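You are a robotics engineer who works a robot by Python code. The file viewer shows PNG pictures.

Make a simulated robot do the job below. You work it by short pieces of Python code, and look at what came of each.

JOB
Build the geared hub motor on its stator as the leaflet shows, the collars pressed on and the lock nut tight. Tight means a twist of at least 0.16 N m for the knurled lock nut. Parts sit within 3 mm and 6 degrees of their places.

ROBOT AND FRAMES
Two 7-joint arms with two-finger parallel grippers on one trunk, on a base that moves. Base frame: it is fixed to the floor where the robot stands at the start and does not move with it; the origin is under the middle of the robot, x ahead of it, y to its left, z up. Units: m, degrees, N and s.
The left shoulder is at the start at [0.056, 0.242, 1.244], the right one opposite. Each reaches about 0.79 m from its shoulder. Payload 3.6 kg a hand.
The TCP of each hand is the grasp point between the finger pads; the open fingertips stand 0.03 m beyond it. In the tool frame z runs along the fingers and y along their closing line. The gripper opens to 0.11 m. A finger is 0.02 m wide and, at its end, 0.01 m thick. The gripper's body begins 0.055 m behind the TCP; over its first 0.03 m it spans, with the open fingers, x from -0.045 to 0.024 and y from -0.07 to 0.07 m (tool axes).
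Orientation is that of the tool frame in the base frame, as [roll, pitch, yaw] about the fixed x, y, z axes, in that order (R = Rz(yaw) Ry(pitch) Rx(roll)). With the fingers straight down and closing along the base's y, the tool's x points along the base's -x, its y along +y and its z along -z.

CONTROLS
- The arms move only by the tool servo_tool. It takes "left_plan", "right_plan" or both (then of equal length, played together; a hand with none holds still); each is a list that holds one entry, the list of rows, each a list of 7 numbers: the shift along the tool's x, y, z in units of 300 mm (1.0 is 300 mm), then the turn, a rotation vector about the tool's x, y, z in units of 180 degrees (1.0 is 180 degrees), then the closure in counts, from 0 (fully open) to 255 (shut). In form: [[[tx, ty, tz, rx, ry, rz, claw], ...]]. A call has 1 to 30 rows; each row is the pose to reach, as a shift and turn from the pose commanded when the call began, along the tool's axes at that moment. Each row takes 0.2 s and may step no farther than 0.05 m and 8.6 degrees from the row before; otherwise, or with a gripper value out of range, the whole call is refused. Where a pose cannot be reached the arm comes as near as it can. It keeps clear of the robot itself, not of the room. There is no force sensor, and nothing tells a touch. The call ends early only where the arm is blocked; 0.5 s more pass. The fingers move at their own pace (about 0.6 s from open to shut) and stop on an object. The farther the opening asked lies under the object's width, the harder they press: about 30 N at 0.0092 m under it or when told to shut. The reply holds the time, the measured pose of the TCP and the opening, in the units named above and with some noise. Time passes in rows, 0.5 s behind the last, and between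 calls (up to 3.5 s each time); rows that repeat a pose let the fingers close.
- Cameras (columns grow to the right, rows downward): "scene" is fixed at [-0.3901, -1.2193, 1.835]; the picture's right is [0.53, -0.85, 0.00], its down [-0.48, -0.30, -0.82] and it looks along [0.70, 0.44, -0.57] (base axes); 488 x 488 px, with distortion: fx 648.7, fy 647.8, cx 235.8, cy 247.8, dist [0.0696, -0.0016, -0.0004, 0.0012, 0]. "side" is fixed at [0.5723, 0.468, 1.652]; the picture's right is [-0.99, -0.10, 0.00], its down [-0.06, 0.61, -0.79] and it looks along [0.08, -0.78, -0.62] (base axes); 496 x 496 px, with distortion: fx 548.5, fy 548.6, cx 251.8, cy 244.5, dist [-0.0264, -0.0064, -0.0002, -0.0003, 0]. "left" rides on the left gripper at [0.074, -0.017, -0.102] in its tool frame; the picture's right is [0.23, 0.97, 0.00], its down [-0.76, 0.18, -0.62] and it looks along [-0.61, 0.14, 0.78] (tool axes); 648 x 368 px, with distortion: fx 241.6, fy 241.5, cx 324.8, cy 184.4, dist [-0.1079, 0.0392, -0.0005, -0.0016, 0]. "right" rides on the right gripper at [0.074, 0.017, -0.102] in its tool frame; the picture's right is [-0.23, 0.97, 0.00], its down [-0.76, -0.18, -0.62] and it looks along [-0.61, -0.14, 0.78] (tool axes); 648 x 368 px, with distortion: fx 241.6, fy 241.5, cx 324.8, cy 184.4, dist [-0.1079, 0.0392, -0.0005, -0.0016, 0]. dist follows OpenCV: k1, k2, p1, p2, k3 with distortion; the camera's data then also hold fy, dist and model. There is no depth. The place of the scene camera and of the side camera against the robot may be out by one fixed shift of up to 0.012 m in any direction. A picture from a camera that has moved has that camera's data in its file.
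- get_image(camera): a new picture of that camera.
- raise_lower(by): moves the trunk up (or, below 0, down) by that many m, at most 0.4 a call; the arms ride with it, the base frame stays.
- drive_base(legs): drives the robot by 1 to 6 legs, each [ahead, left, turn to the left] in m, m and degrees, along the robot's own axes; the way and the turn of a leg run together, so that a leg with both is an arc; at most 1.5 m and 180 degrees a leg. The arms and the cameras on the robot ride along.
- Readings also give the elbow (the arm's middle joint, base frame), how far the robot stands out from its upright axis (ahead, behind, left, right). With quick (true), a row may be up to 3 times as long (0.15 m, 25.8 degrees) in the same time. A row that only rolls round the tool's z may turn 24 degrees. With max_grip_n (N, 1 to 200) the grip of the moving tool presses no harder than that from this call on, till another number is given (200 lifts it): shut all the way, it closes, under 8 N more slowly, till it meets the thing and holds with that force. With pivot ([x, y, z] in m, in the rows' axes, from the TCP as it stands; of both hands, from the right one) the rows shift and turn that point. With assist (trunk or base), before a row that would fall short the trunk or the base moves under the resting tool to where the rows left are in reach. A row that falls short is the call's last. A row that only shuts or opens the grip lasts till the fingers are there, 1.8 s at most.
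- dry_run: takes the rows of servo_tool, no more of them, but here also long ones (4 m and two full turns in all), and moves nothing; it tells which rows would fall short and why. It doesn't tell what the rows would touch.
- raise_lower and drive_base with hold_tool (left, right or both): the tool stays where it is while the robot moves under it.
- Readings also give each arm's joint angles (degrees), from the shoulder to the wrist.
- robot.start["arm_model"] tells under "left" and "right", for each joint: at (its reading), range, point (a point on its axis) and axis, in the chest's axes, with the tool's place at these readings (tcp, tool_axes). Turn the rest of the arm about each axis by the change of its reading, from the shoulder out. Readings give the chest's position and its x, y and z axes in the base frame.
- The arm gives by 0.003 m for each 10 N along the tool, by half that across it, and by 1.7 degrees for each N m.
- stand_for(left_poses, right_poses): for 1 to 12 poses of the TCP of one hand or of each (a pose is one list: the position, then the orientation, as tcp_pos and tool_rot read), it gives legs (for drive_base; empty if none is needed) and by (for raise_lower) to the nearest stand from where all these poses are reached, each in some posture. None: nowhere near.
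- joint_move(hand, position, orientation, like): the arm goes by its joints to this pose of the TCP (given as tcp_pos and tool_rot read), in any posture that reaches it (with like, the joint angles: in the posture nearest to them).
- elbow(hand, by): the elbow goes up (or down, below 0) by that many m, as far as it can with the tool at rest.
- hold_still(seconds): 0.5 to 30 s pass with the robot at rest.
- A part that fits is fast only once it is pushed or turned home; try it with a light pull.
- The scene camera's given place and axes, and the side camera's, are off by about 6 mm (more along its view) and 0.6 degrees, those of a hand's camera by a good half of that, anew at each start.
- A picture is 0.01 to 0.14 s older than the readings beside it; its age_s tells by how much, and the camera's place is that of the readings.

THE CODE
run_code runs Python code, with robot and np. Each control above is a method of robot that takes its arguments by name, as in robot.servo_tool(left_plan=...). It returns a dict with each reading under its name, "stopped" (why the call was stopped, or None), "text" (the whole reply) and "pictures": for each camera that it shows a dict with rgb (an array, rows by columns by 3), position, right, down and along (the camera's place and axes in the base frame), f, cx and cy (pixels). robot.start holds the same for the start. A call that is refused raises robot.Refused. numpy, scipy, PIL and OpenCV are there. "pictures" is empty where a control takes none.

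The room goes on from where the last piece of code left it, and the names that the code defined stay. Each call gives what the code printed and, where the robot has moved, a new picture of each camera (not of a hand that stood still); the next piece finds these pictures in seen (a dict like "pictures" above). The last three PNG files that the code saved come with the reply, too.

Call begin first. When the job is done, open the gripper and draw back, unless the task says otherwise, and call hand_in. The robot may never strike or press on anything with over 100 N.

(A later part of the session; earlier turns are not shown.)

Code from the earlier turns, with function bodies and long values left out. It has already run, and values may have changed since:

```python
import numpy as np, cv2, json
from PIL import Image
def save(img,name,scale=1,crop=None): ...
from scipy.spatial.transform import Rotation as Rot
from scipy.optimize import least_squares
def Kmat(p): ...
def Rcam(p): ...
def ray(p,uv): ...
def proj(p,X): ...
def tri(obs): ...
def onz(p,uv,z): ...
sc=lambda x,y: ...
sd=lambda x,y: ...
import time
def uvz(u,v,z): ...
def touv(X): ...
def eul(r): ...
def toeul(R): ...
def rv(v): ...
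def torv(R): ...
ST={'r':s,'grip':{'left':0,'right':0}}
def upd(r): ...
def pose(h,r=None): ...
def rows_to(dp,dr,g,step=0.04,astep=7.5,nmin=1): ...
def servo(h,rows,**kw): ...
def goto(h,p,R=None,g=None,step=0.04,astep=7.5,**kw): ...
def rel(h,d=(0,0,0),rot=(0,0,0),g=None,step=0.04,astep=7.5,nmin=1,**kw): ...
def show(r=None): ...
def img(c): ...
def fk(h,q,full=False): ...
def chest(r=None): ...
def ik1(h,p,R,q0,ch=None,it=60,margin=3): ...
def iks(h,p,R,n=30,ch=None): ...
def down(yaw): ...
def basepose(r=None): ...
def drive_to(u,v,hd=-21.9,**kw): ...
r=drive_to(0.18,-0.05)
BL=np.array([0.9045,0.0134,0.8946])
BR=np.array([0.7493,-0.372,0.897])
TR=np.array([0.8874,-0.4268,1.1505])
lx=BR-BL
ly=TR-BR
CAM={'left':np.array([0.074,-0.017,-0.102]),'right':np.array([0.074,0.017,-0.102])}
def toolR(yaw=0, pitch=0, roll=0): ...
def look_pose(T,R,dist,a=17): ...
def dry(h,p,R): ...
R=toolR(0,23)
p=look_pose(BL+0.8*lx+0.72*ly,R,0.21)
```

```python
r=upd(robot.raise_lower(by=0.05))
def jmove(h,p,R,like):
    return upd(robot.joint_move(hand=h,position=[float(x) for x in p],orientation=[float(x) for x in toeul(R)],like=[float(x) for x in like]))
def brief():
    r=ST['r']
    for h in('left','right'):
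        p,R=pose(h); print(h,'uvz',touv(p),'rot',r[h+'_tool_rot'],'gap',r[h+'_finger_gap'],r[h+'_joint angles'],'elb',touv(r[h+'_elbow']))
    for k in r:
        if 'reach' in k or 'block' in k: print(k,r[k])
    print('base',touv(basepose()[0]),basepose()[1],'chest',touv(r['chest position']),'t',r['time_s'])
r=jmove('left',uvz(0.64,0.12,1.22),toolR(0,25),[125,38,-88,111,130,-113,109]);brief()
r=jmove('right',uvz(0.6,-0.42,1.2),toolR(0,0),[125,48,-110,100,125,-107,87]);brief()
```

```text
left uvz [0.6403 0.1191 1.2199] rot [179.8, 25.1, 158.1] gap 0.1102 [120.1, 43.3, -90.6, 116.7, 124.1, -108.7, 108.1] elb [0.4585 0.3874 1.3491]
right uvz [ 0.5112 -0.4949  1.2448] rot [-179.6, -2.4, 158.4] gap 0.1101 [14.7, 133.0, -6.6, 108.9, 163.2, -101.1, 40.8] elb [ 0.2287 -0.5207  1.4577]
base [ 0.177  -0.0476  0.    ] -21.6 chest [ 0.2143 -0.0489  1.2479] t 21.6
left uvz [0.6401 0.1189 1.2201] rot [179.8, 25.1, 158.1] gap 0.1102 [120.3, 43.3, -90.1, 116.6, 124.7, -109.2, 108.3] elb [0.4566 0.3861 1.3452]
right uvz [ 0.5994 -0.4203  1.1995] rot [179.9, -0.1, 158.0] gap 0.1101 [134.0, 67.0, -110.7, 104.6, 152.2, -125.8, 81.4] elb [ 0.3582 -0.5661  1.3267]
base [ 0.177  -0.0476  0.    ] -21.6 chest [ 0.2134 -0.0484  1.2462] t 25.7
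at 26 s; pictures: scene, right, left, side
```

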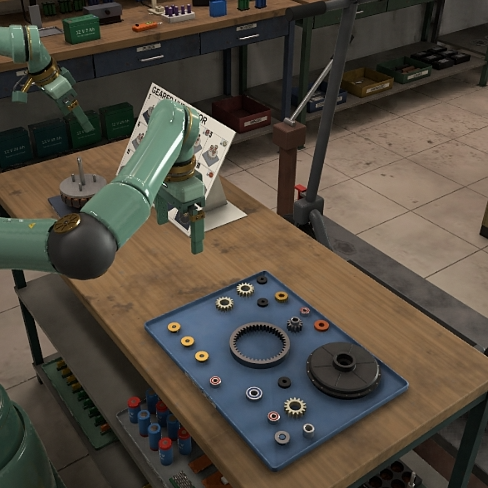

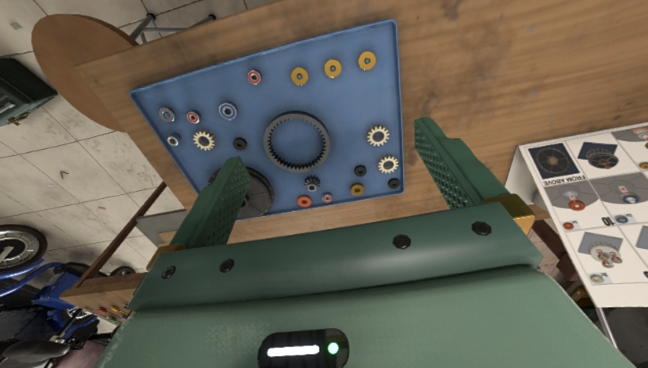

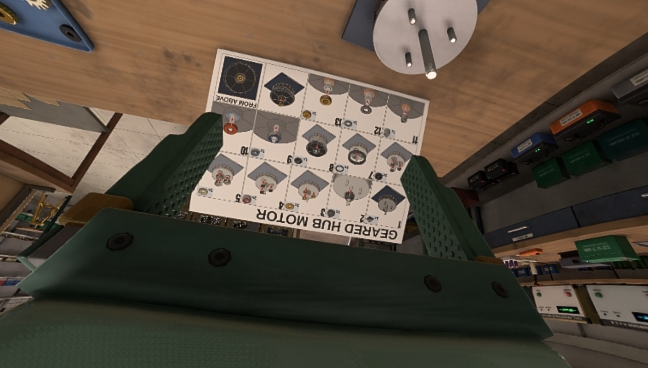

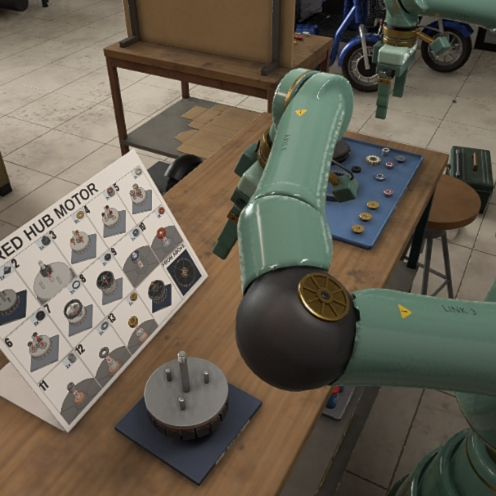

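```python
def img(c):
    r=robot.get_image(camera=c); p=dict(r['pictures'][c]); p['rd']={k:v for k,v in ST['r'].items() if k not in('pictures','text')}; return p
print(proj(seen['left'],[BL,BR,TR,BL+ly]))
def rectify(p,O,ex,ey,W,H):
    a,b=np.meshgrid((np.arange(W)+.5)/W,(np.arange(H)+.5)/H)
    X=O+a.reshape(-1,1)*ex+b.reshape(-1,1)*ey
    uv=proj(p,X).reshape(H,W,2).astype(np.float32)
    return cv2.remap(p['rgb'],uv[...,0],uv[...,1],cv2.INTER_CUBIC)
LP={}
def leaf(a,b,pitch,dist,name):
    R=toolR(0,pitch); T=BL+a*lx+b*ly; p=look_pose(T,R,dist)
    r=goto('left',p,R); im=img('left'); LP[(a,b)]=im
    save(rectify(im,T-0.24*lx+0.22*ly,0.48*lx,-0.44*ly,1200,780),name)
for i,a in enumerate((0.8,0.5,0.2)): leaf(a,0.72,42,0.2,f'l{i}.png'); brief()
```

```text
[[429.2543 101.8063]
 [218.8053  51.2526]
 [192.0284 210.3913]
 [401.3304 241.6809]]
left uvz [0.8949 0.0147 1.1556] rot [-179.9, 41.8, 158.2] gap 0.1102 [99.3, 6.5, -85.4, 52.3, 81.5, -79.9, 73.2] elb [0.5449 0.1968 1.2644]
right uvz [ 0.5998 -0.4204  1.1993] rot [179.9, -0.1, 158.0] gap 0.1101 [134.0, 67.0, -110.6, 104.7, 152.2, -125.8, 81.4] elb [ 0.3582 -0.5661  1.3267]
base [ 0.177  -0.0477  0.    ] -21.6 chest [ 0.2138 -0.0488  1.2462] t 27.5
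left uvz [0.8922 0.1462 1.1556] rot [-179.7, 41.9, 158.4] gap 0.1102 [99.0, 26.3, -85.1, 66.1, 83.7, -76.8, 66.0] elb [0.5254 0.3046 1.2609]
right uvz [ 0.5998 -0.4203  1.1992] rot [179.9, -0.1, 158.0] gap 0.1101 [135.6, 66.8, -112.4, 104.6, 152.3, -125.1, 80.7] elb [ 0.36   -0.5647  1.3296]
base [ 0.177  -0.0476  0.    ] -21.6 chest [ 0.215  -0.0498  1.2449] t 29.2
left uvz [0.8918 0.2686 1.1532] rot [179.6, 42.2, 157.8] gap 0.1102 [96.2, 38.7, -80.2, 65.1, 86.5, -72.4, 49.4] elb [0.495  0.3649 1.2484]
right uvz [ 0.5997 -0.4206  1.1991] rot [179.9, -0.1, 158.0] gap 0.1101 [135.6, 66.8, -112.4, 104.6, 152.3, -125.1, 80.7] elb [ 0.3575 -0.5675  1.331 ]
base [ 0.177  -0.0477  0.    ] -21.7 chest [ 0.2149 -0.0499  1.2449] t 30.6
at 31 s; pictures: scene, left, side, l0.png, l1.png, l2.png
```

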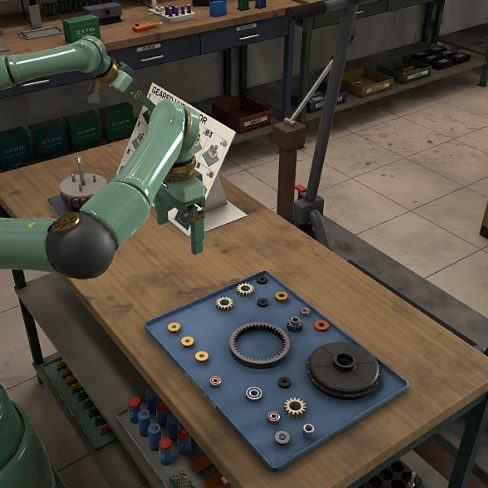

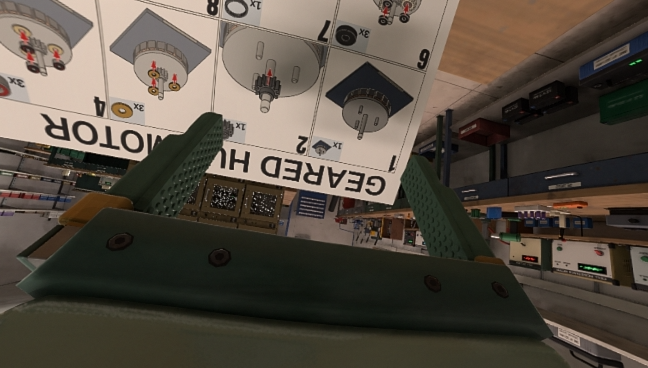

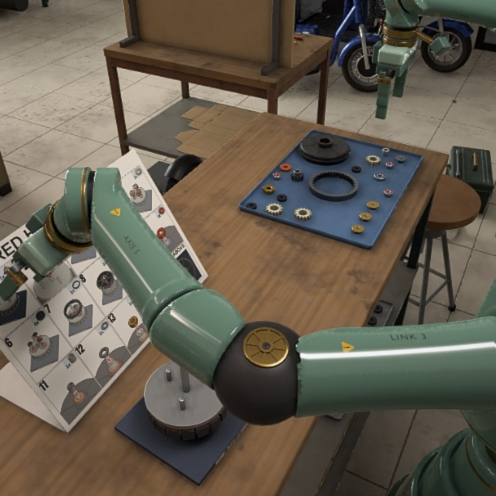

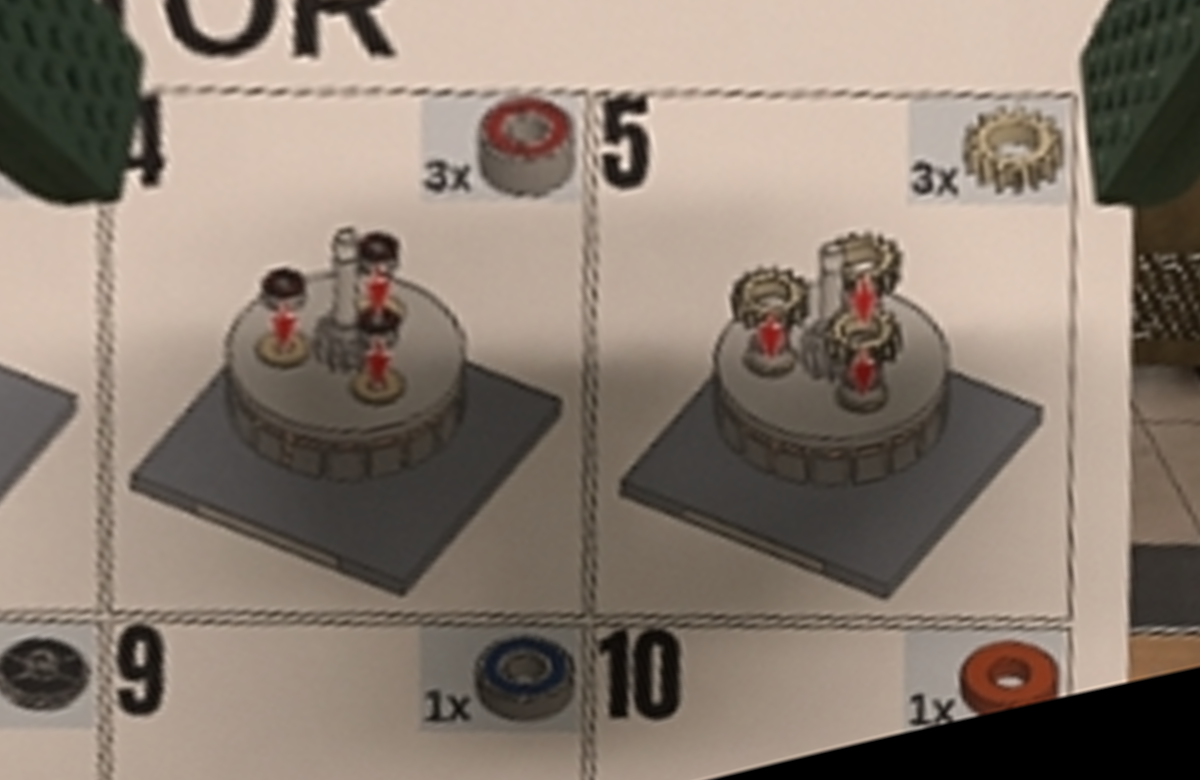

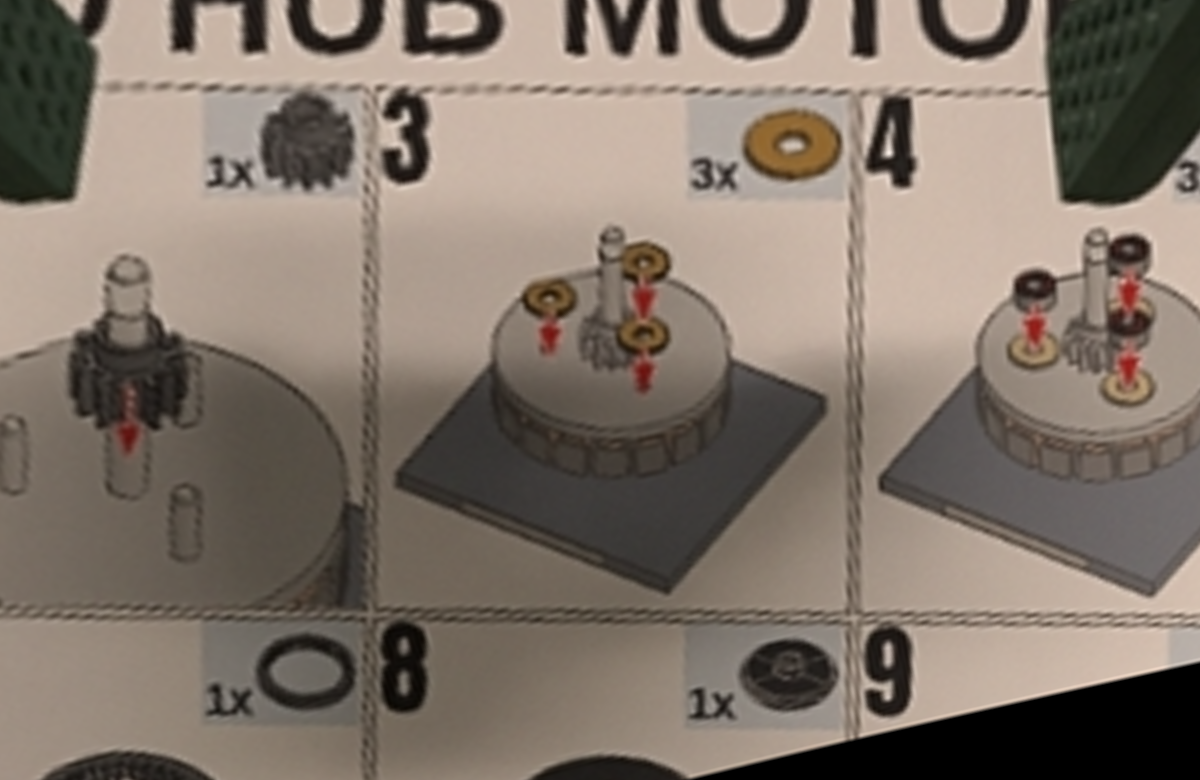

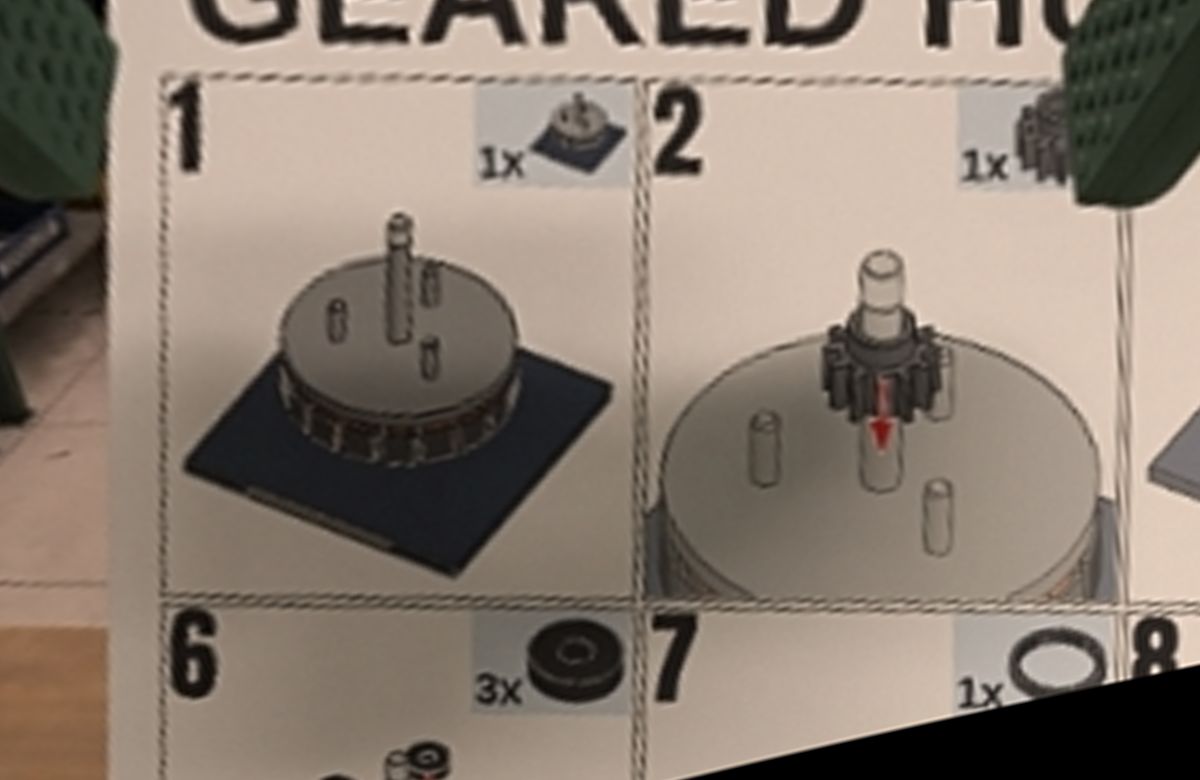

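```python
for i,a in enumerate((0.2,0.5,0.8)): leaf(a,0.43,30,0.2,f'l{i}.png')
brief()
```

```text
left uvz [0.8664 0.017  1.0923] rot [-179.7, 29.7, 158.4] gap 0.1102 [95.8, 6.5, -86.6, 51.7, 91.3, -85.3, 72.6] elb [0.5456 0.2016 1.2449]
right uvz [ 0.5998 -0.4203  1.1992] rot [179.9, -0.1, 158.0] gap 0.1101 [135.6, 66.8, -112.4, 104.6, 152.2, -125.0, 80.7] elb [ 0.3588 -0.5676  1.3282]
base [ 0.1769 -0.0476  0.    ] -21.6 chest [ 0.2159 -0.0501  1.245 ] t 34.0
at 34 s; pictures: scene, left, side, l0.png, l1.png, l2.png
```

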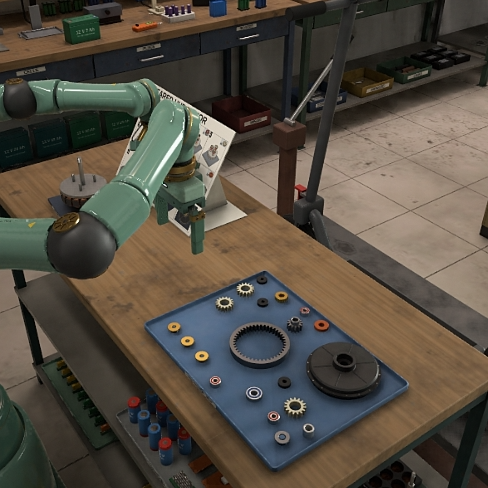

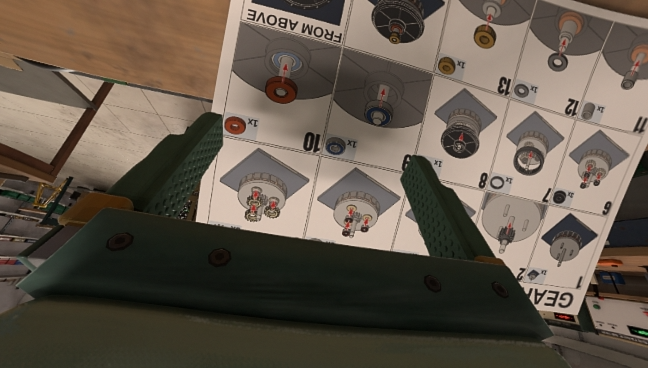

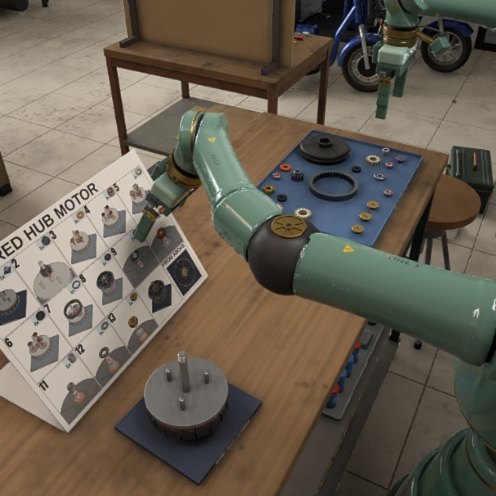

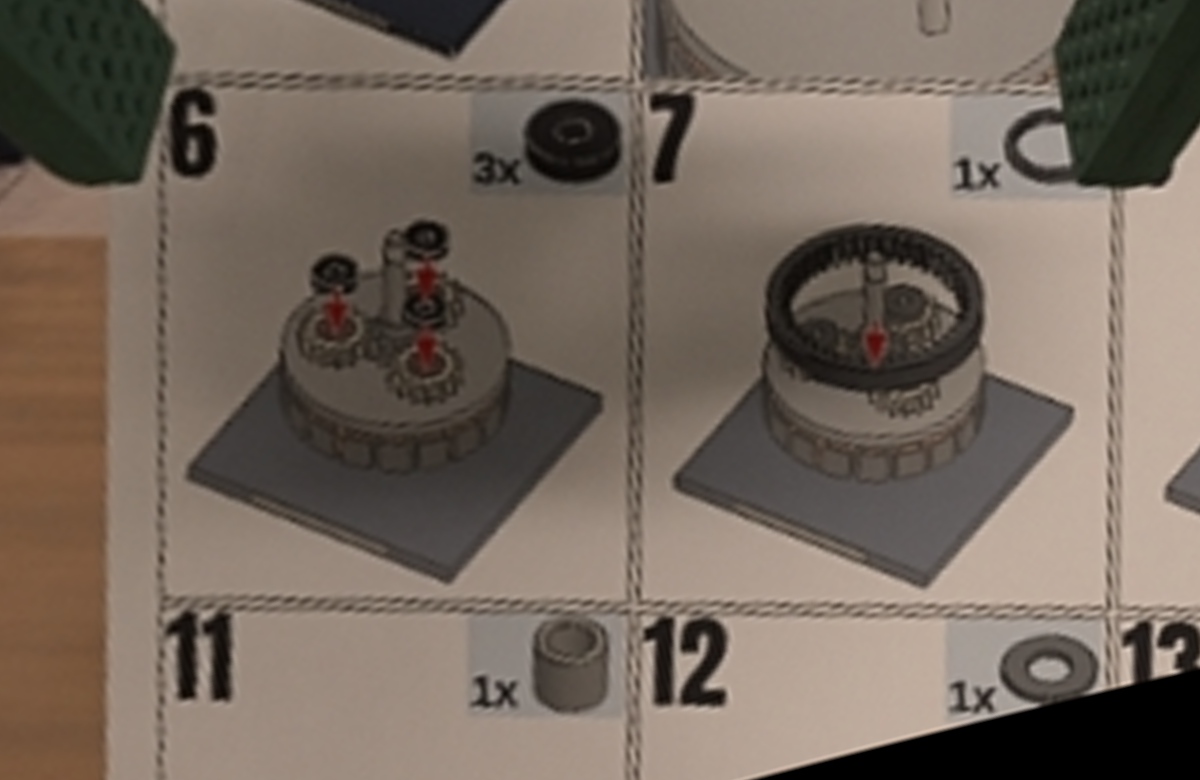

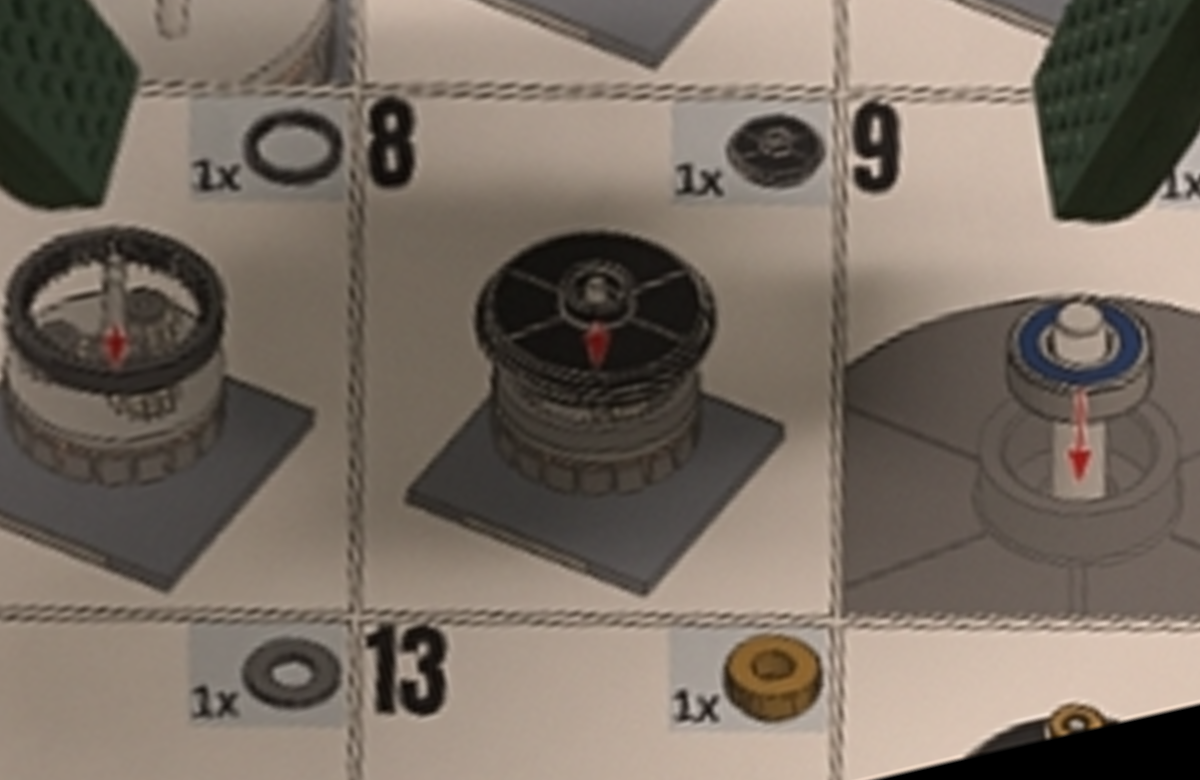

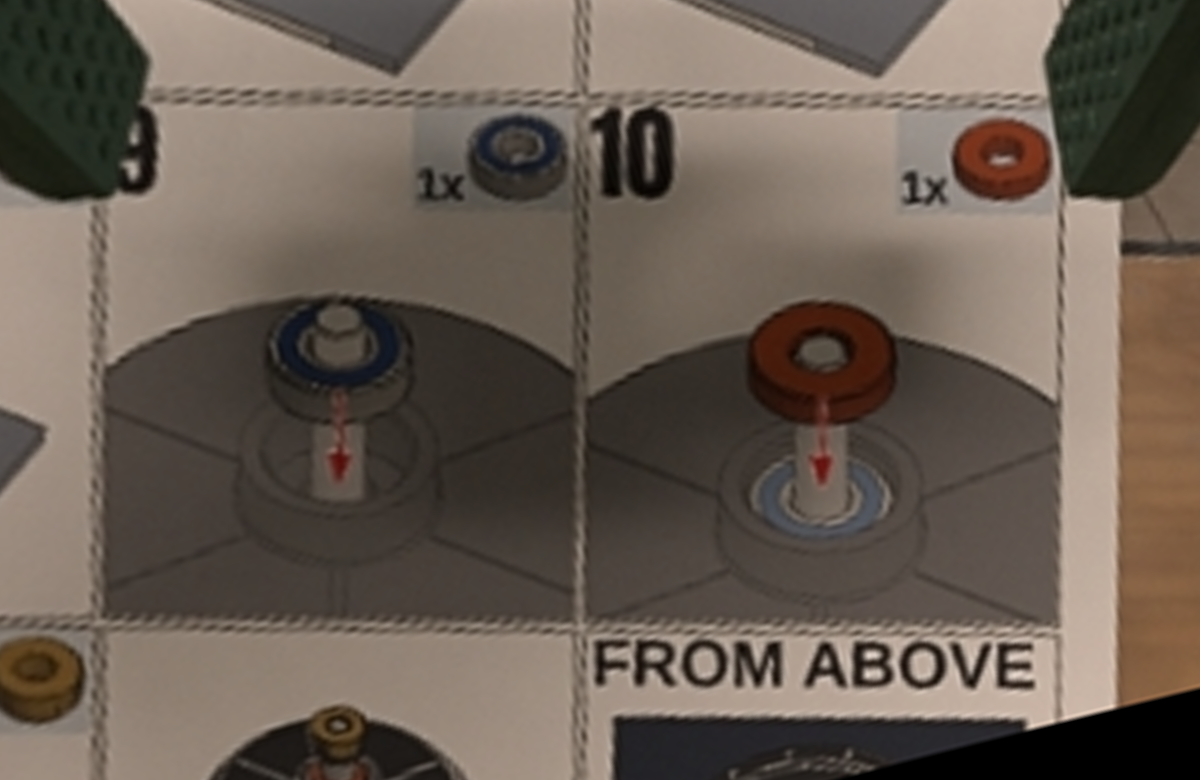

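```python
for i,a in enumerate((0.8,0.5,0.2)): leaf(a,0.17,18,0.205,f'l{i}.png')
goto('left',uvz(0.78,0.26,1.13),toolR(0,10))
brief()
```

```text
left uvz [0.7777 0.2605 1.1267] rot [179.6, 9.9, 157.7] gap 0.1102 [100.1, 41.2, -83.7, 71.7, 121.3, -111.3, 65.9] elb [0.4864 0.3789 1.2649]
right uvz [ 0.5994 -0.42    1.1993] rot [179.9, -0.1, 158.0] gap 0.1101 [135.5, 66.8, -112.4, 104.6, 152.1, -124.9, 80.6] elb [ 0.356  -0.5651  1.3284]
base [ 0.1769 -0.0476  0.    ] -21.7 chest [ 0.2155 -0.0498  1.2454] t 39.4
at 39 s; pictures: scene, left, side, l0.png, l1.png, l2.png
```

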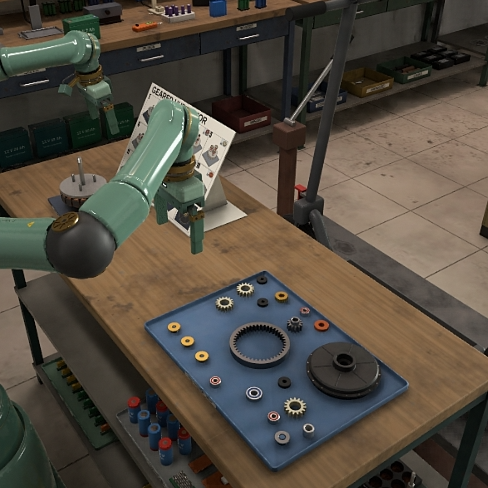

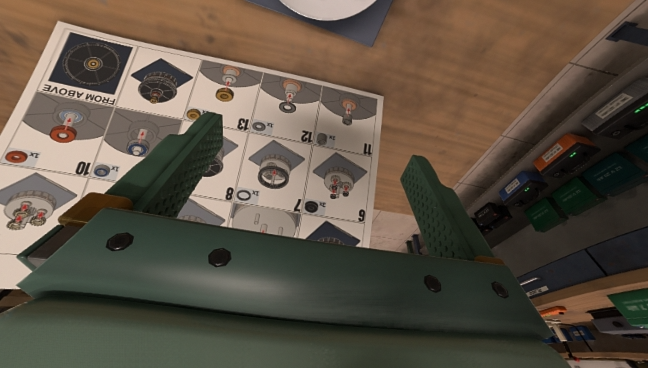

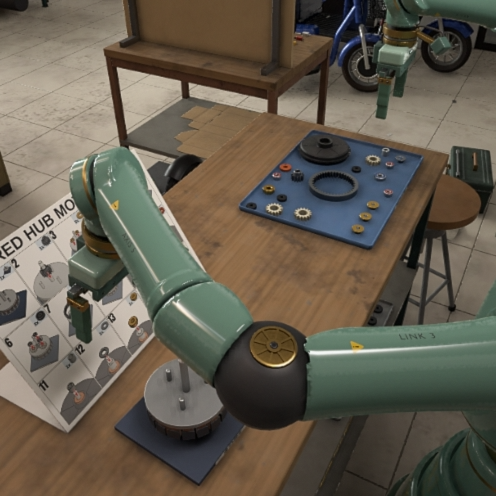

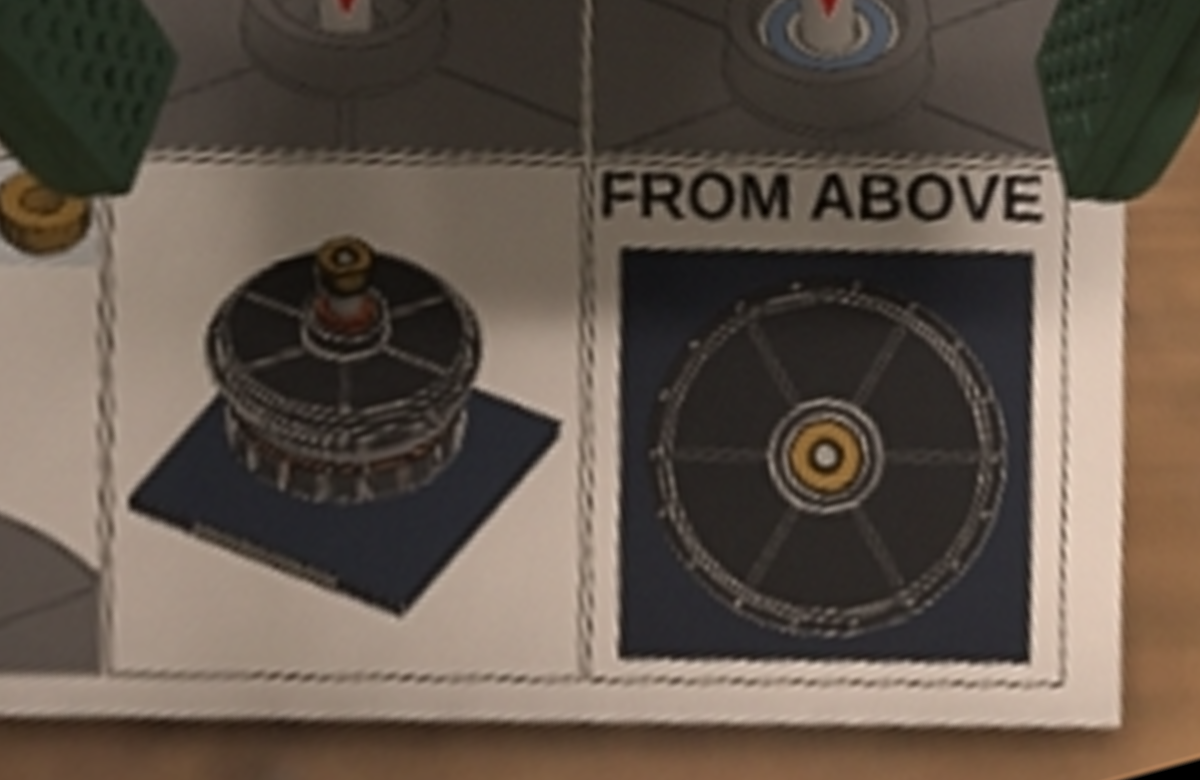

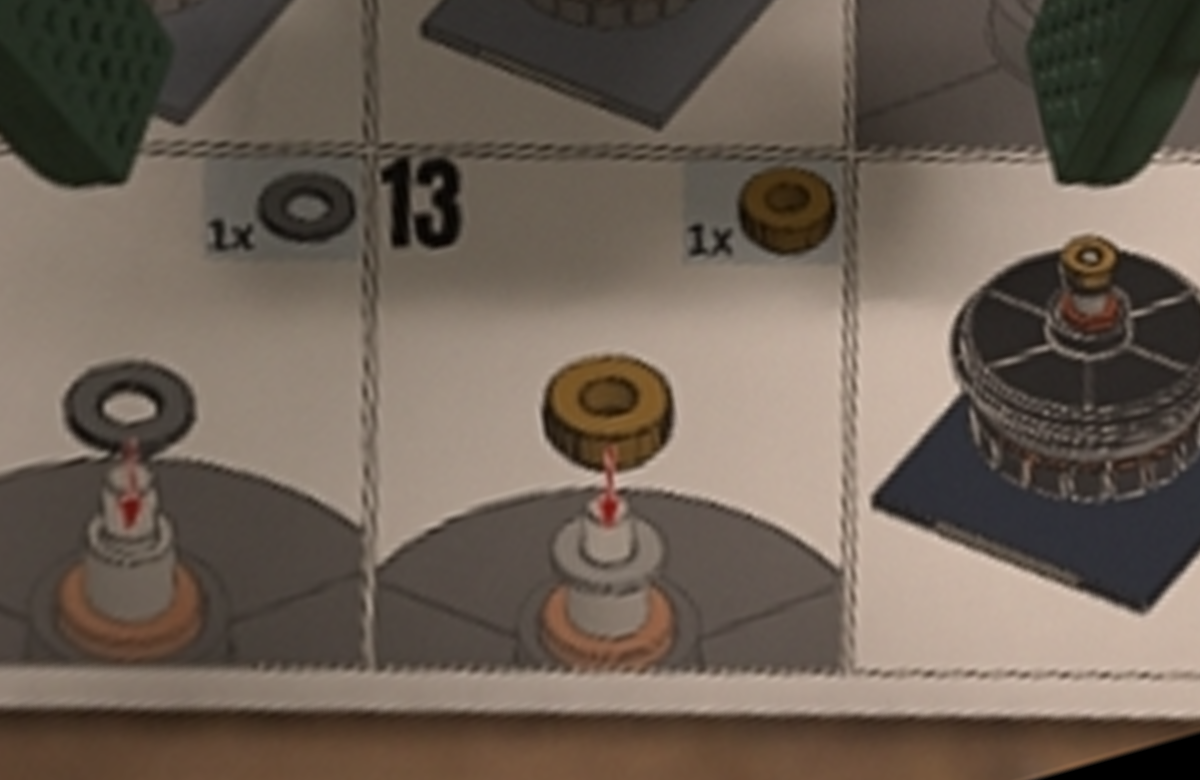

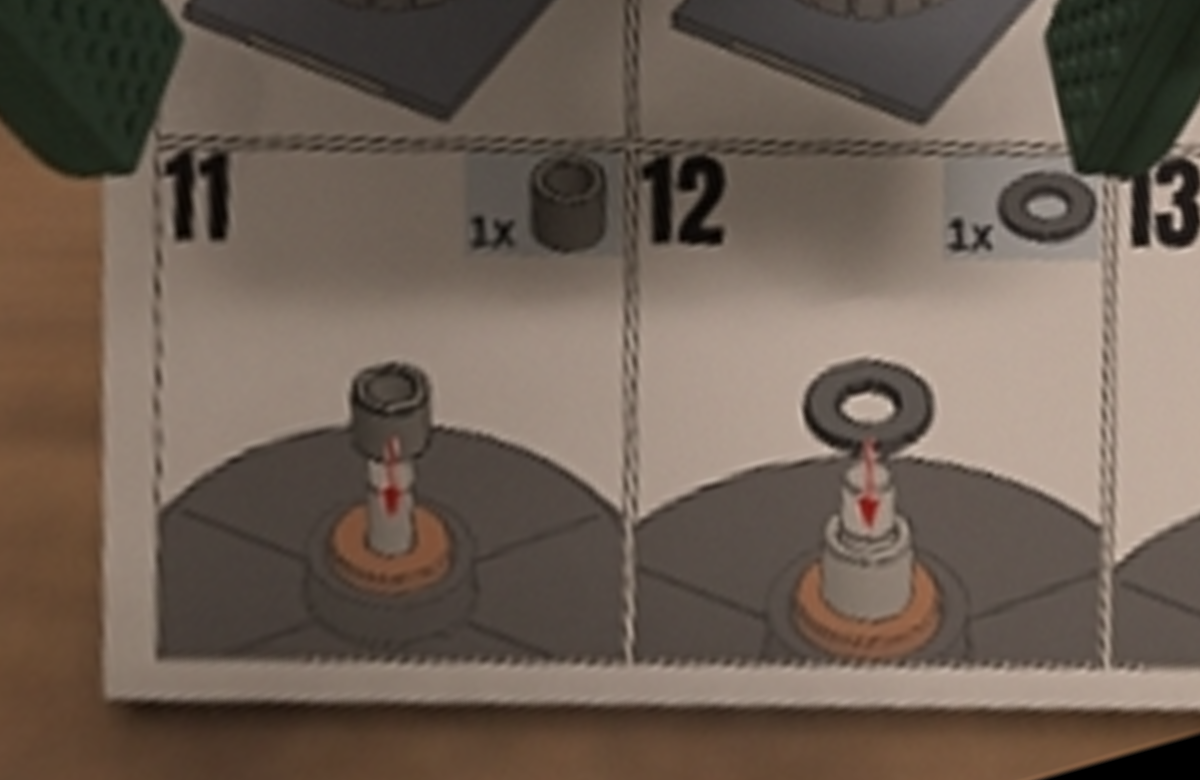

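```python
def snap(c,wait=0.6):
    upd(robot.hold_still(seconds=wait)); return img(c)
SV={'left':[],'right':[]}
S0=uvz(0.688,0.235,1.10)
for yaw,pitch,off in ((0,0,(0,0,0)),(-45,0,(0,0,0)),(-90,0,(0,0,0)),(-125,0,(0,0,0)),(-60,25,(-0.02,0.03,0)),(0,25,(-0.03,0,0)),(40,0,(0,0,0))):
    r=goto('left',S0+uvz(*off),toolR(yaw,pitch)); p=snap('left'); SV['left'].append(p)
    print(yaw,pitch,touv(pose('left')[0]),ST['r']['left_joint angles'],[v for k,v in r.items() if 'reach' in k])
def mosaic(ims,name,cols=3):
    h,w=ims[0].shape[:2]; rows=(len(ims)+cols-1)//cols; M=np.zeros((rows*h,cols*w,3),np.uint8)
    for i,im in enumerate(ims): M[i//cols*h:i//cols*h+h,i%cols*w:i%cols*w+w]=im
    Image.fromarray(M).save(name)
mosaic([cv2.resize(p['rgb'][0:220,200:450],None,fx=2,fy=2,interpolation=cv2.INTER_CUBIC) for p in SV['left']],'a.png')
```

```text
0 0 [0.6887 0.2344 1.1023] [101.7, 48.7, -90.7, 91.6, 132.6, -115.1, 81.2] []
-45 0 [0.6891 0.2357 1.0993] [95.3, 48.9, -82.0, 92.2, 131.1, -120.5, 39.2] []
-90 0 [0.6883 0.2354 1.0994] [89.8, 48.1, -73.8, 92.1, 132.0, -127.3, -1.9] []
-125 0 [0.6864 0.2347 1.1005] [85.8, 46.8, -66.9, 92.4, 133.9, -134.8, -31.6] []
-60 25 [0.669  0.2643 1.0999] [76.3, 65.5, -59.8, 102.6, 125.4, -97.7, 4.1] []
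0 25 [0.6579 0.2351 1.1009] [84.2, 62.5, -70.5, 121.0, 102.3, -104.9, 88.8] []
40 0 [0.6884 0.2351 1.1002] [96.9, 48.8, -83.4, 92.3, 132.1, -120.3, 124.3] []
at 56 s; pictures: scene, left, side, a.png
```

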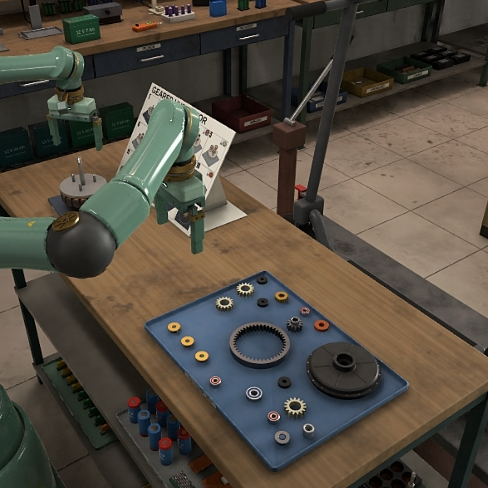

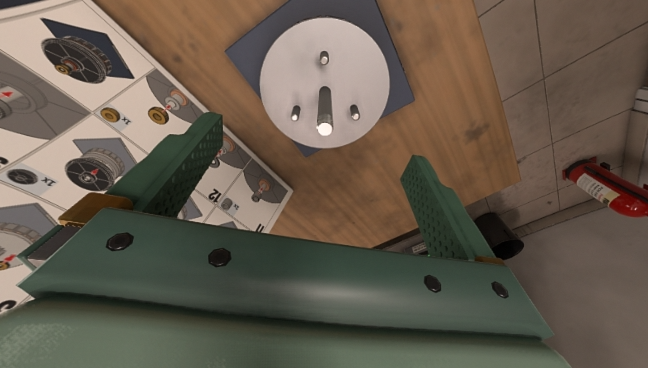

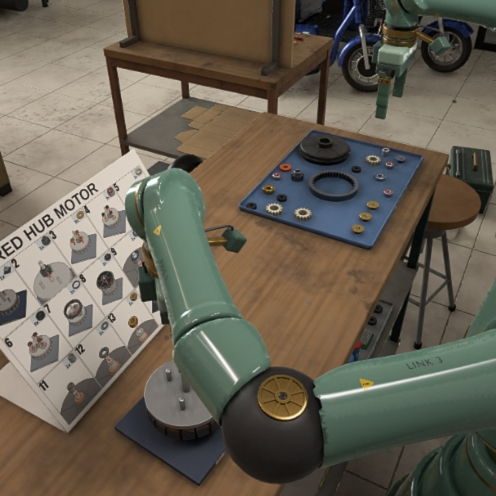

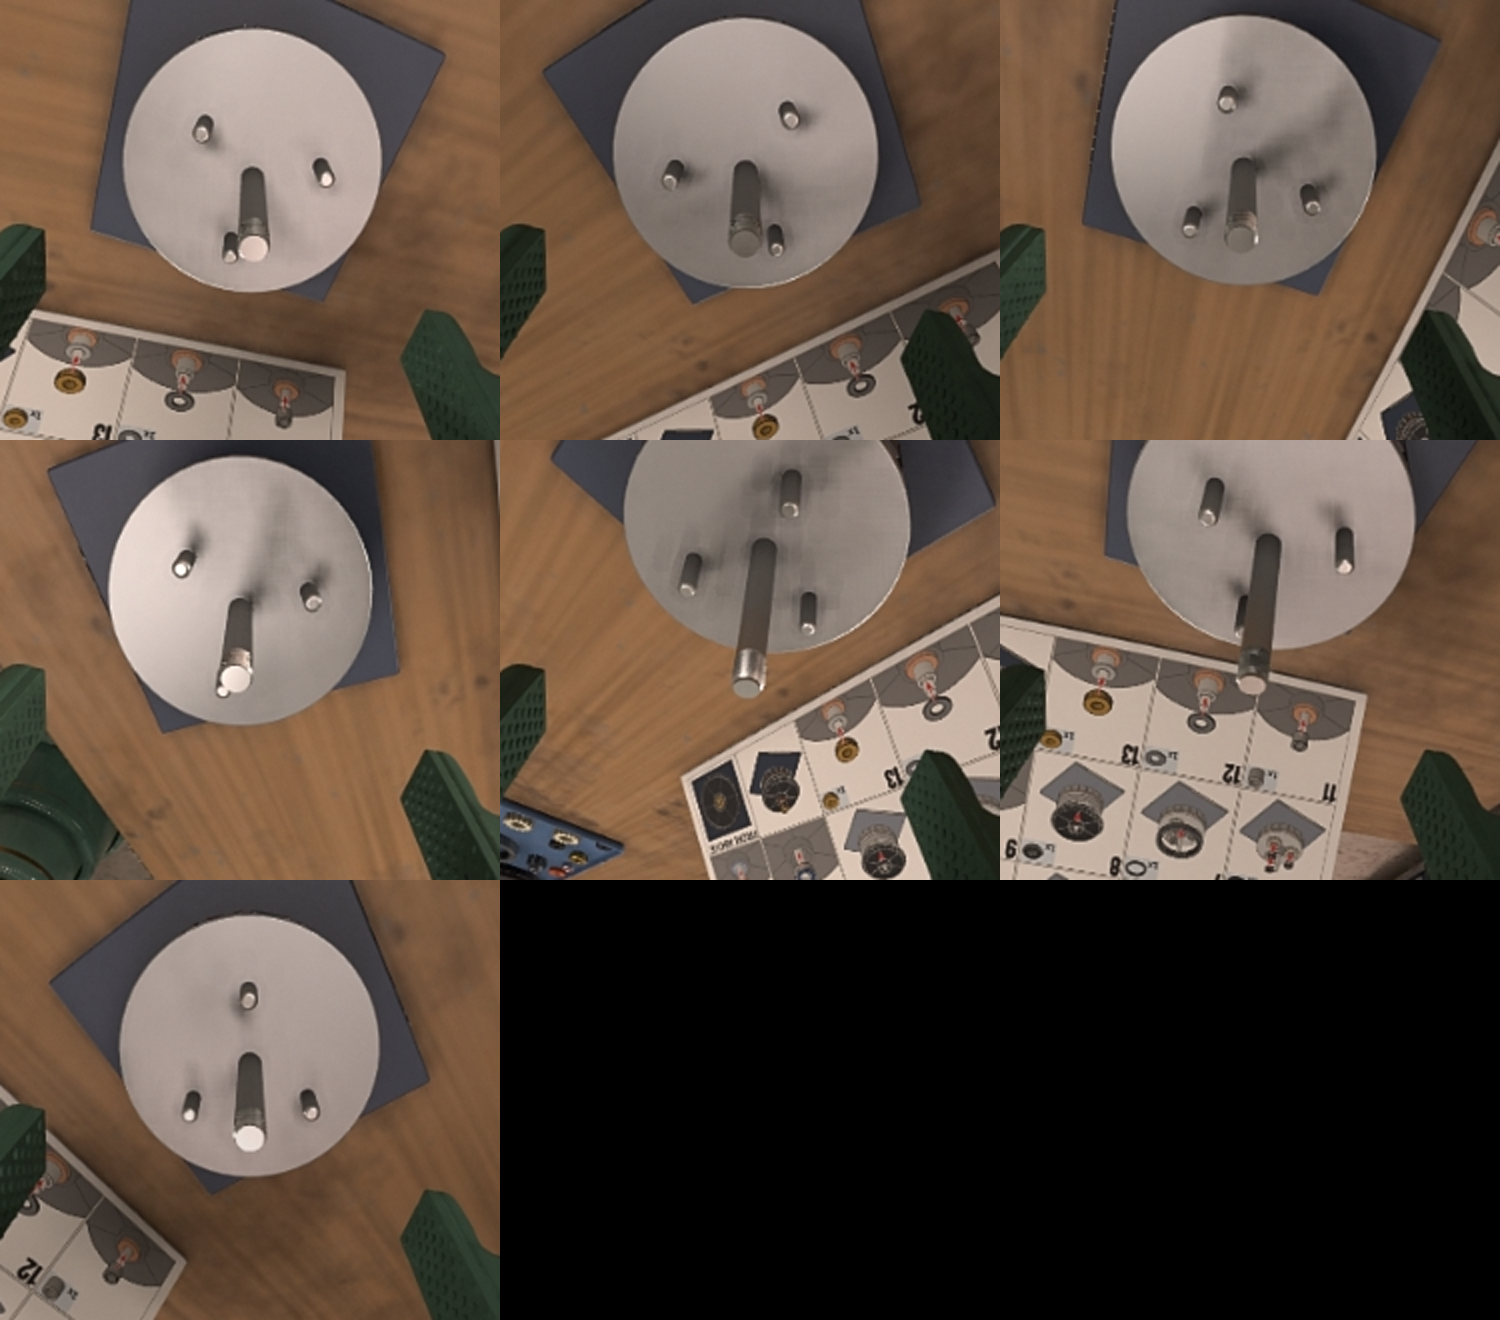

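```python
HE={'left':np.zeros(6),'right':np.zeros(6)}
def corr(p,he):
    q=dict(p); Rc=Rcam(p); u_,_,vt=np.linalg.svd(Rc); Rc=u_@vt
    Rn=Rc@Rot.from_rotvec(he[3:]).as_matrix(); q['position']=np.array(p['position'])+Rc@he[:3]
    q['right'],q['down'],q['along']=Rn.T; return q
def mask_for(h):
    m=np.full((368,648),255,np.uint8)
    if h=='left': poly=[(0,260),(55,205),(100,185),(200,105),(230,108),(228,160),(190,212),(410,235),(395,175),(410,148),(435,155),(510,255),(570,340),(648,368),(0,368)]
    else: poly=[(120,320),(140,250),(205,170),(232,150),(256,170),(240,235),(440,200),(408,150),(412,112),(435,112),(545,205),(550,270),(648,368),(90,368)]
    cv2.fillPoly(m,[np.array(poly)],0); return m
sift=cv2.SIFT_create(contrastThreshold=0.015)
def feats(p,h):
    g=cv2.cvtColor(p['rgb'],cv2.COLOR_RGB2GRAY); g=cv2.resize(g,None,fx=2,fy=2,interpolation=cv2.INTER_CUBIC)
    k,d=sift.detectAndCompute(g,cv2.resize(mask_for(h),None,fx=2,fy=2))
    return (np.array([x.pt for x in k])-0.25+0.5)/2-0.5,d
def norm_pts(p,uv):
    n=cv2.undistortPointsIter(np.array(uv,float).reshape(-1,1,2),Kmat(p),np.array(p['dist'],float),None,None,(3,50,1e-9))[:,0]
    d=np.c_[n,np.ones(len(n))]; return d/np.linalg.norm(d,axis=1,keepdims=True)
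def epi(p1,p2,d1,d2):
    a=d1@Rcam(p1).T;b=d2@Rcam(p2).T;t=p2['position']-p1['position']
    n1=np.cross(t,a);n2=np.cross(t,b)
    e=np.sum(n1*b,1)/np.sqrt(np.sum(n1*n1,1)+np.sum(n2*n2,1))
    return e*241
def pairs(ims,h):
    F=[feats(p,h) for p in ims]; out=[]; bf=cv2.BFMatcher()
    for i in range(len(ims)):
        for j in range(i+1,len(ims)):
            if np.linalg.norm(ims[i]['position']-ims[j]['position'])<0.02: continue
            m=[a for a,b in bf.knnMatch(F[i][1],F[j][1],k=2) if a.distance<0.7*b.distance]
            if len(m)<8: continue
            d1=norm_pts(ims[i],F[i][0][[x.queryIdx for x in m]]);d2=norm_pts(ims[j],F[j][0][[x.trainIdx for x in m]])
            ok=np.abs(epi(ims[i],ims[j],d1,d2))<6
            if ok.sum()>=8: out.append((i,j,d1[ok],d2[ok]))
    return out
def calib(ims,prs,x0=None,percam=False):
    def res(x):
        c=[corr(corr(p,x[:6]),x[6+6*i:12+6*i]) if percam else corr(p,x[:6]) for i,p in enumerate(ims)]
        e=np.concatenate([epi(c[i],c[j],d1,d2) for i,j,d1,d2 in prs])
        e=np.sign(e)*np.sqrt(0.25*np.log1p(e*e/0.25))
        pri=[x[:3]/0.004*0.3,x[3:6]/0.008*0.3]
        if percam: pri.append((x[6:].reshape(-1,6)/np.array([.0005]*3+[.002]*3)).ravel()*0.3)
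        return np.concatenate([e]+pri)
    x=np.zeros(6+(6*len(ims) if percam else 0))
    if x0 is not None: x[:6]=x0
    sol=least_squares(res,x,x_scale=1e-3); x=sol.x
    c=[corr(corr(p,x[:6]),x[6+6*i:12+6*i]) if percam else corr(p,x[:6]) for i,p in enumerate(ims)]
    e=np.concatenate([epi(c[i],c[j],d1,d2) for i,j,d1,d2 in prs]); e0=np.concatenate([epi(ims[i],ims[j],d1,d2) for i,j,d1,d2 in prs])
    sdv=np.sqrt(np.diag(np.linalg.inv(sol.jac.T@sol.jac)))[:6]*0.3
    print('n',len(e),'med before',np.median(abs(e0)),'after',np.median(abs(e)),'t mm',x[:3]*1e3,'r deg',np.degrees(x[3:6]),'sd',sdv[:3]*1e3,np.degrees(sdv[3:]))
    return x
t=time.time();prs=pairs(SV['left'],'left');print([(i,j,len(a)) for i,j,a,b in prs])
x=calib(SV['left'],prs); x2=calib(SV['left'],prs,x,True); print(x2[6:].reshape(-1,6)*1e3,time.time()-t)
```

```text
[(0, 1, 89), (0, 2, 58), (0, 3, 50), (0, 4, 59), (0, 5, 112), (0, 6, 68), (1, 2, 57), (1, 3, 53), (1, 4, 84), (1, 5, 66), (1, 6, 36), (2, 3, 76), (2, 4, 99), (2, 5, 65), (2, 6, 62), (3, 4, 80), (3, 5, 43), (3, 6, 42), (4, 5, 98), (4, 6, 64), (5, 6, 57)]
n 1418 med before 1.4472852673785956 after 0.2812209263731123 t mm [ 3.1282 -4.2546 20.0365] r deg [-0.101   0.4064 -0.3039] sd [0.1857 0.3819 1.3883] [0.0247 0.0378 0.0225]
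n 1418 med before 1.4472852673785956 after 0.13239033938790784 t mm [2.9725 1.1441 3.7918] r deg [ 0.0367  0.3777 -0.0075] sd [0.4474 1.2815 3.6264] [0.0725 0.1493 0.1484]
[[ 0.1897  1.812  -0.8246  4.6201  1.0364  0.472 ]
 [ 0.1908 -1.4018  0.2771 -3.1952  2.8808 -0.0991]
 [-0.6691  0.3641  0.5896  2.4818 -0.1838 -0.7632]
 [ 0.2416 -1.0033  0.5446 -0.2786 -1.179   0.8491]
 [ 0.233   0.2237  0.3406  1.3458 -1.2277  0.4187]
 [-0.1647  0.0414 -0.4026 -4.5202  0.5885 -1.0014]
 [ 0.0244 -0.018  -0.4651 -0.414  -1.5042  0.1163]] 13.07583475112915
at 56 s; pictures: none, as the robot has not moved
```

```python
HE['left']=x2[:6]
CL=[corr(corr(p,x2[:6]),x2[6+6*i:12+6*i]) for i,p in enumerate(SV['left'])]
def mz(i,x,y): return (200+(x-500*(i%3)+.5)/2-.5,(y-440*(i//3)+.5)/2-.5)
ob={'shaft':{0:(255,247),1:(744,241),2:(1241,238),3:(236,678),4:(747,686),5:(1252,683),6:(250,1138)},
'A':{0:(202,134),1:(671,182),2:(1190,228),4:(688,591),5:(1207,520),6:(190,1113)},
'B':{0:(325,179),1:(792,120),2:(1226,103),3:(181,569),4:(790,510),5:(1345,568),6:(248,1001)},
'C':{0:(229,256),1:(776,249),2:(1313,206),3:(314,603),4:(807,629),6:(311,1112)}}
PT={}
for k,o in ob.items():
    X,e=tri([(CL[i],mz(i,*uv)) for i,uv in o.items()]);PT[k]=X;print(k,X,touv(X),e)
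c=(PT['A']+PT['B']+PT['C'])/3
print(c,[np.linalg.norm(PT[k]-c) for k in 'ABC'],[np.degrees(np.arctan2(*(touv(PT[k]-c)[[1,0]]))) for k in 'ABC'])
from scipy.ndimage import map_coordinates,gaussian_filter
def circ(c,r,n=60,a0=0,a1=360,R=None):
    a=np.radians(np.linspace(a0,a1,n,endpoint=(a1-a0<360))); d=np.c_[np.cos(a),np.sin(a),0*a]*r
    if R is not None: d=d@R.T
    return np.array(c)+d
def sample(im,xy): return np.stack([map_coordinates(im[...,k],[xy[...,1],xy[...,0]],order=1,mode='nearest') for k in range(im.shape[2])],-1)
def edges(p,X,Xo,w=3,chan=None,sign=0):
    # strongest edge along the image normal; Xo are the same points a little farther out
    im=p['rgb'].astype(float)
    if chan is not None: im=(im@np.array(chan,float))[...,None]
    im=gaussian_filter(im,(0.5,0.5,0))
    a=proj(p,X); tg=np.gradient(a,axis=0); n=np.c_[tg[:,1],-tg[:,0]]; n/=np.linalg.norm(n,axis=1,keepdims=True)
    n*=np.sign(np.sum(n*(proj(p,Xo)-a),1))[:,None]
    t=np.arange(-w,w+.01,0.125); xy=a[:,None]+t[None,:,None]*n[:,None]
    d=sample(im,xy+0.5*n[:,None])-sample(im,xy-0.5*n[:,None])
    g=np.linalg.norm(d,axis=-1) if sign==0 else np.maximum(sign*d.sum(-1),0)
    k=g.argmax(1); gm=g.max(1); wt=np.maximum(g-0.6*gm[:,None],0)*(abs(t[None]-t[k][:,None])<1.3)
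    tt=(wt*t).sum(1)/(wt.sum(1)+1e-9)
    e=a+tt[:,None]*n
    ok=(abs(t[k])<w-0.2)&(e[:,0]>2)&(e[:,0]<im.shape[1]-3)&(e[:,1]>2)&(e[:,1]<im.shape[0]-3)&(gm>4)
    return e,n,ok,gm
def fitcirc(ims,c,r,ws=(5,3,2),n=90,fixz=False,fixr=False,arc=(0,360),**kw):
    x=np.r_[c,r].astype(float); free=np.array([1,1,not fixz,not fixr],bool)
    for w in ws:
        E=[edges(p,circ(x[:3],x[3],n,*arc),circ(x[:3],x[3]*1.05,n,*arc),w,**kw) for p in ims]
        def res(y):
            xx=x.copy();xx[free]=y
            return np.concatenate([np.sum((proj(p,circ(xx[:3],xx[3],n,*arc))-e)*nn,1)[ok] for p,(e,nn,ok,g) in zip(ims,E)])
        sol=least_squares(res,x[free],loss='cauchy',f_scale=0.3,x_scale=1e-3);x[free]=sol.x
    return x,float(np.median(abs(sol.fun))),len(sol.fun)
print(fitcirc(CL,[c[0],c[1],0.955],0.066,ws=(8,5,3,2)))
def zoom(p,X,half=40,k=8,curves=(),pts=()):
    c=proj(p,X)[0] if len(X)==3 else np.array(X,float); 
    hx,hy=(half,half) if np.isscalar(half) else half
    M=np.array([[k,0,k*hx-k*c[0]],[0,k,k*hy-k*c[1]]],float)
    im=cv2.warpAffine(p['rgb'],M,(int(2*hx*k),int(2*hy*k)),flags=cv2.INTER_CUBIC)
    cols=[(0,255,0),(255,0,255),(0,255,255),(255,255,0),(255,0,0),(0,128,255)]
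    for i,cv in enumerate(curves):
        for q in proj(p,cv)@M[:,:2].T+M[:,2]: cv2.circle(im,(int(round(q[0]*4)),int(round(q[1]*4))),4,cols[i%6],-1,cv2.LINE_AA,2)
    return im
mosaic([zoom(CL[i],(c+PT['shaft'])/2,55,6) for i in (4,5)],'a.png',2)
```

```text
shaft [ 0.7274 -0.0332  1.0389] [0.6873 0.2405 1.0389] [1.5, 2.3, 0.3, 0.2, 0.5, 0.8, 1.0]
A [ 0.705  -0.0468  0.9963] [0.6715 0.2195 0.9963] [12.3, 9.7, 4.8, 12.3, 21.5, 51.4]
B [ 0.7243 -0.0079  0.9637] [0.675  0.2629 0.9637] [11.7, 10.1, 8.0, 9.2, 6.5, 15.1, 50.9]
C [ 0.7449 -0.0326  1.0105] [0.7034 0.2476 1.0105] [16.0, 6.4, 13.8, 23.8, 10.5, 42.8]
[ 0.7247 -0.0291  0.9902] [np.float64(0.027245733550702627), np.float64(0.03393336664109604), np.float64(0.02886508662943962)] [np.float64(-116.30250814714573), np.float64(113.02479925018824), np.float64(11.974200569718882)]
(array([ 0.7278, -0.0334,  0.955 ,  0.0646]), 0.21611055626246445, 582)
at 56 s; pictures: a.png
```

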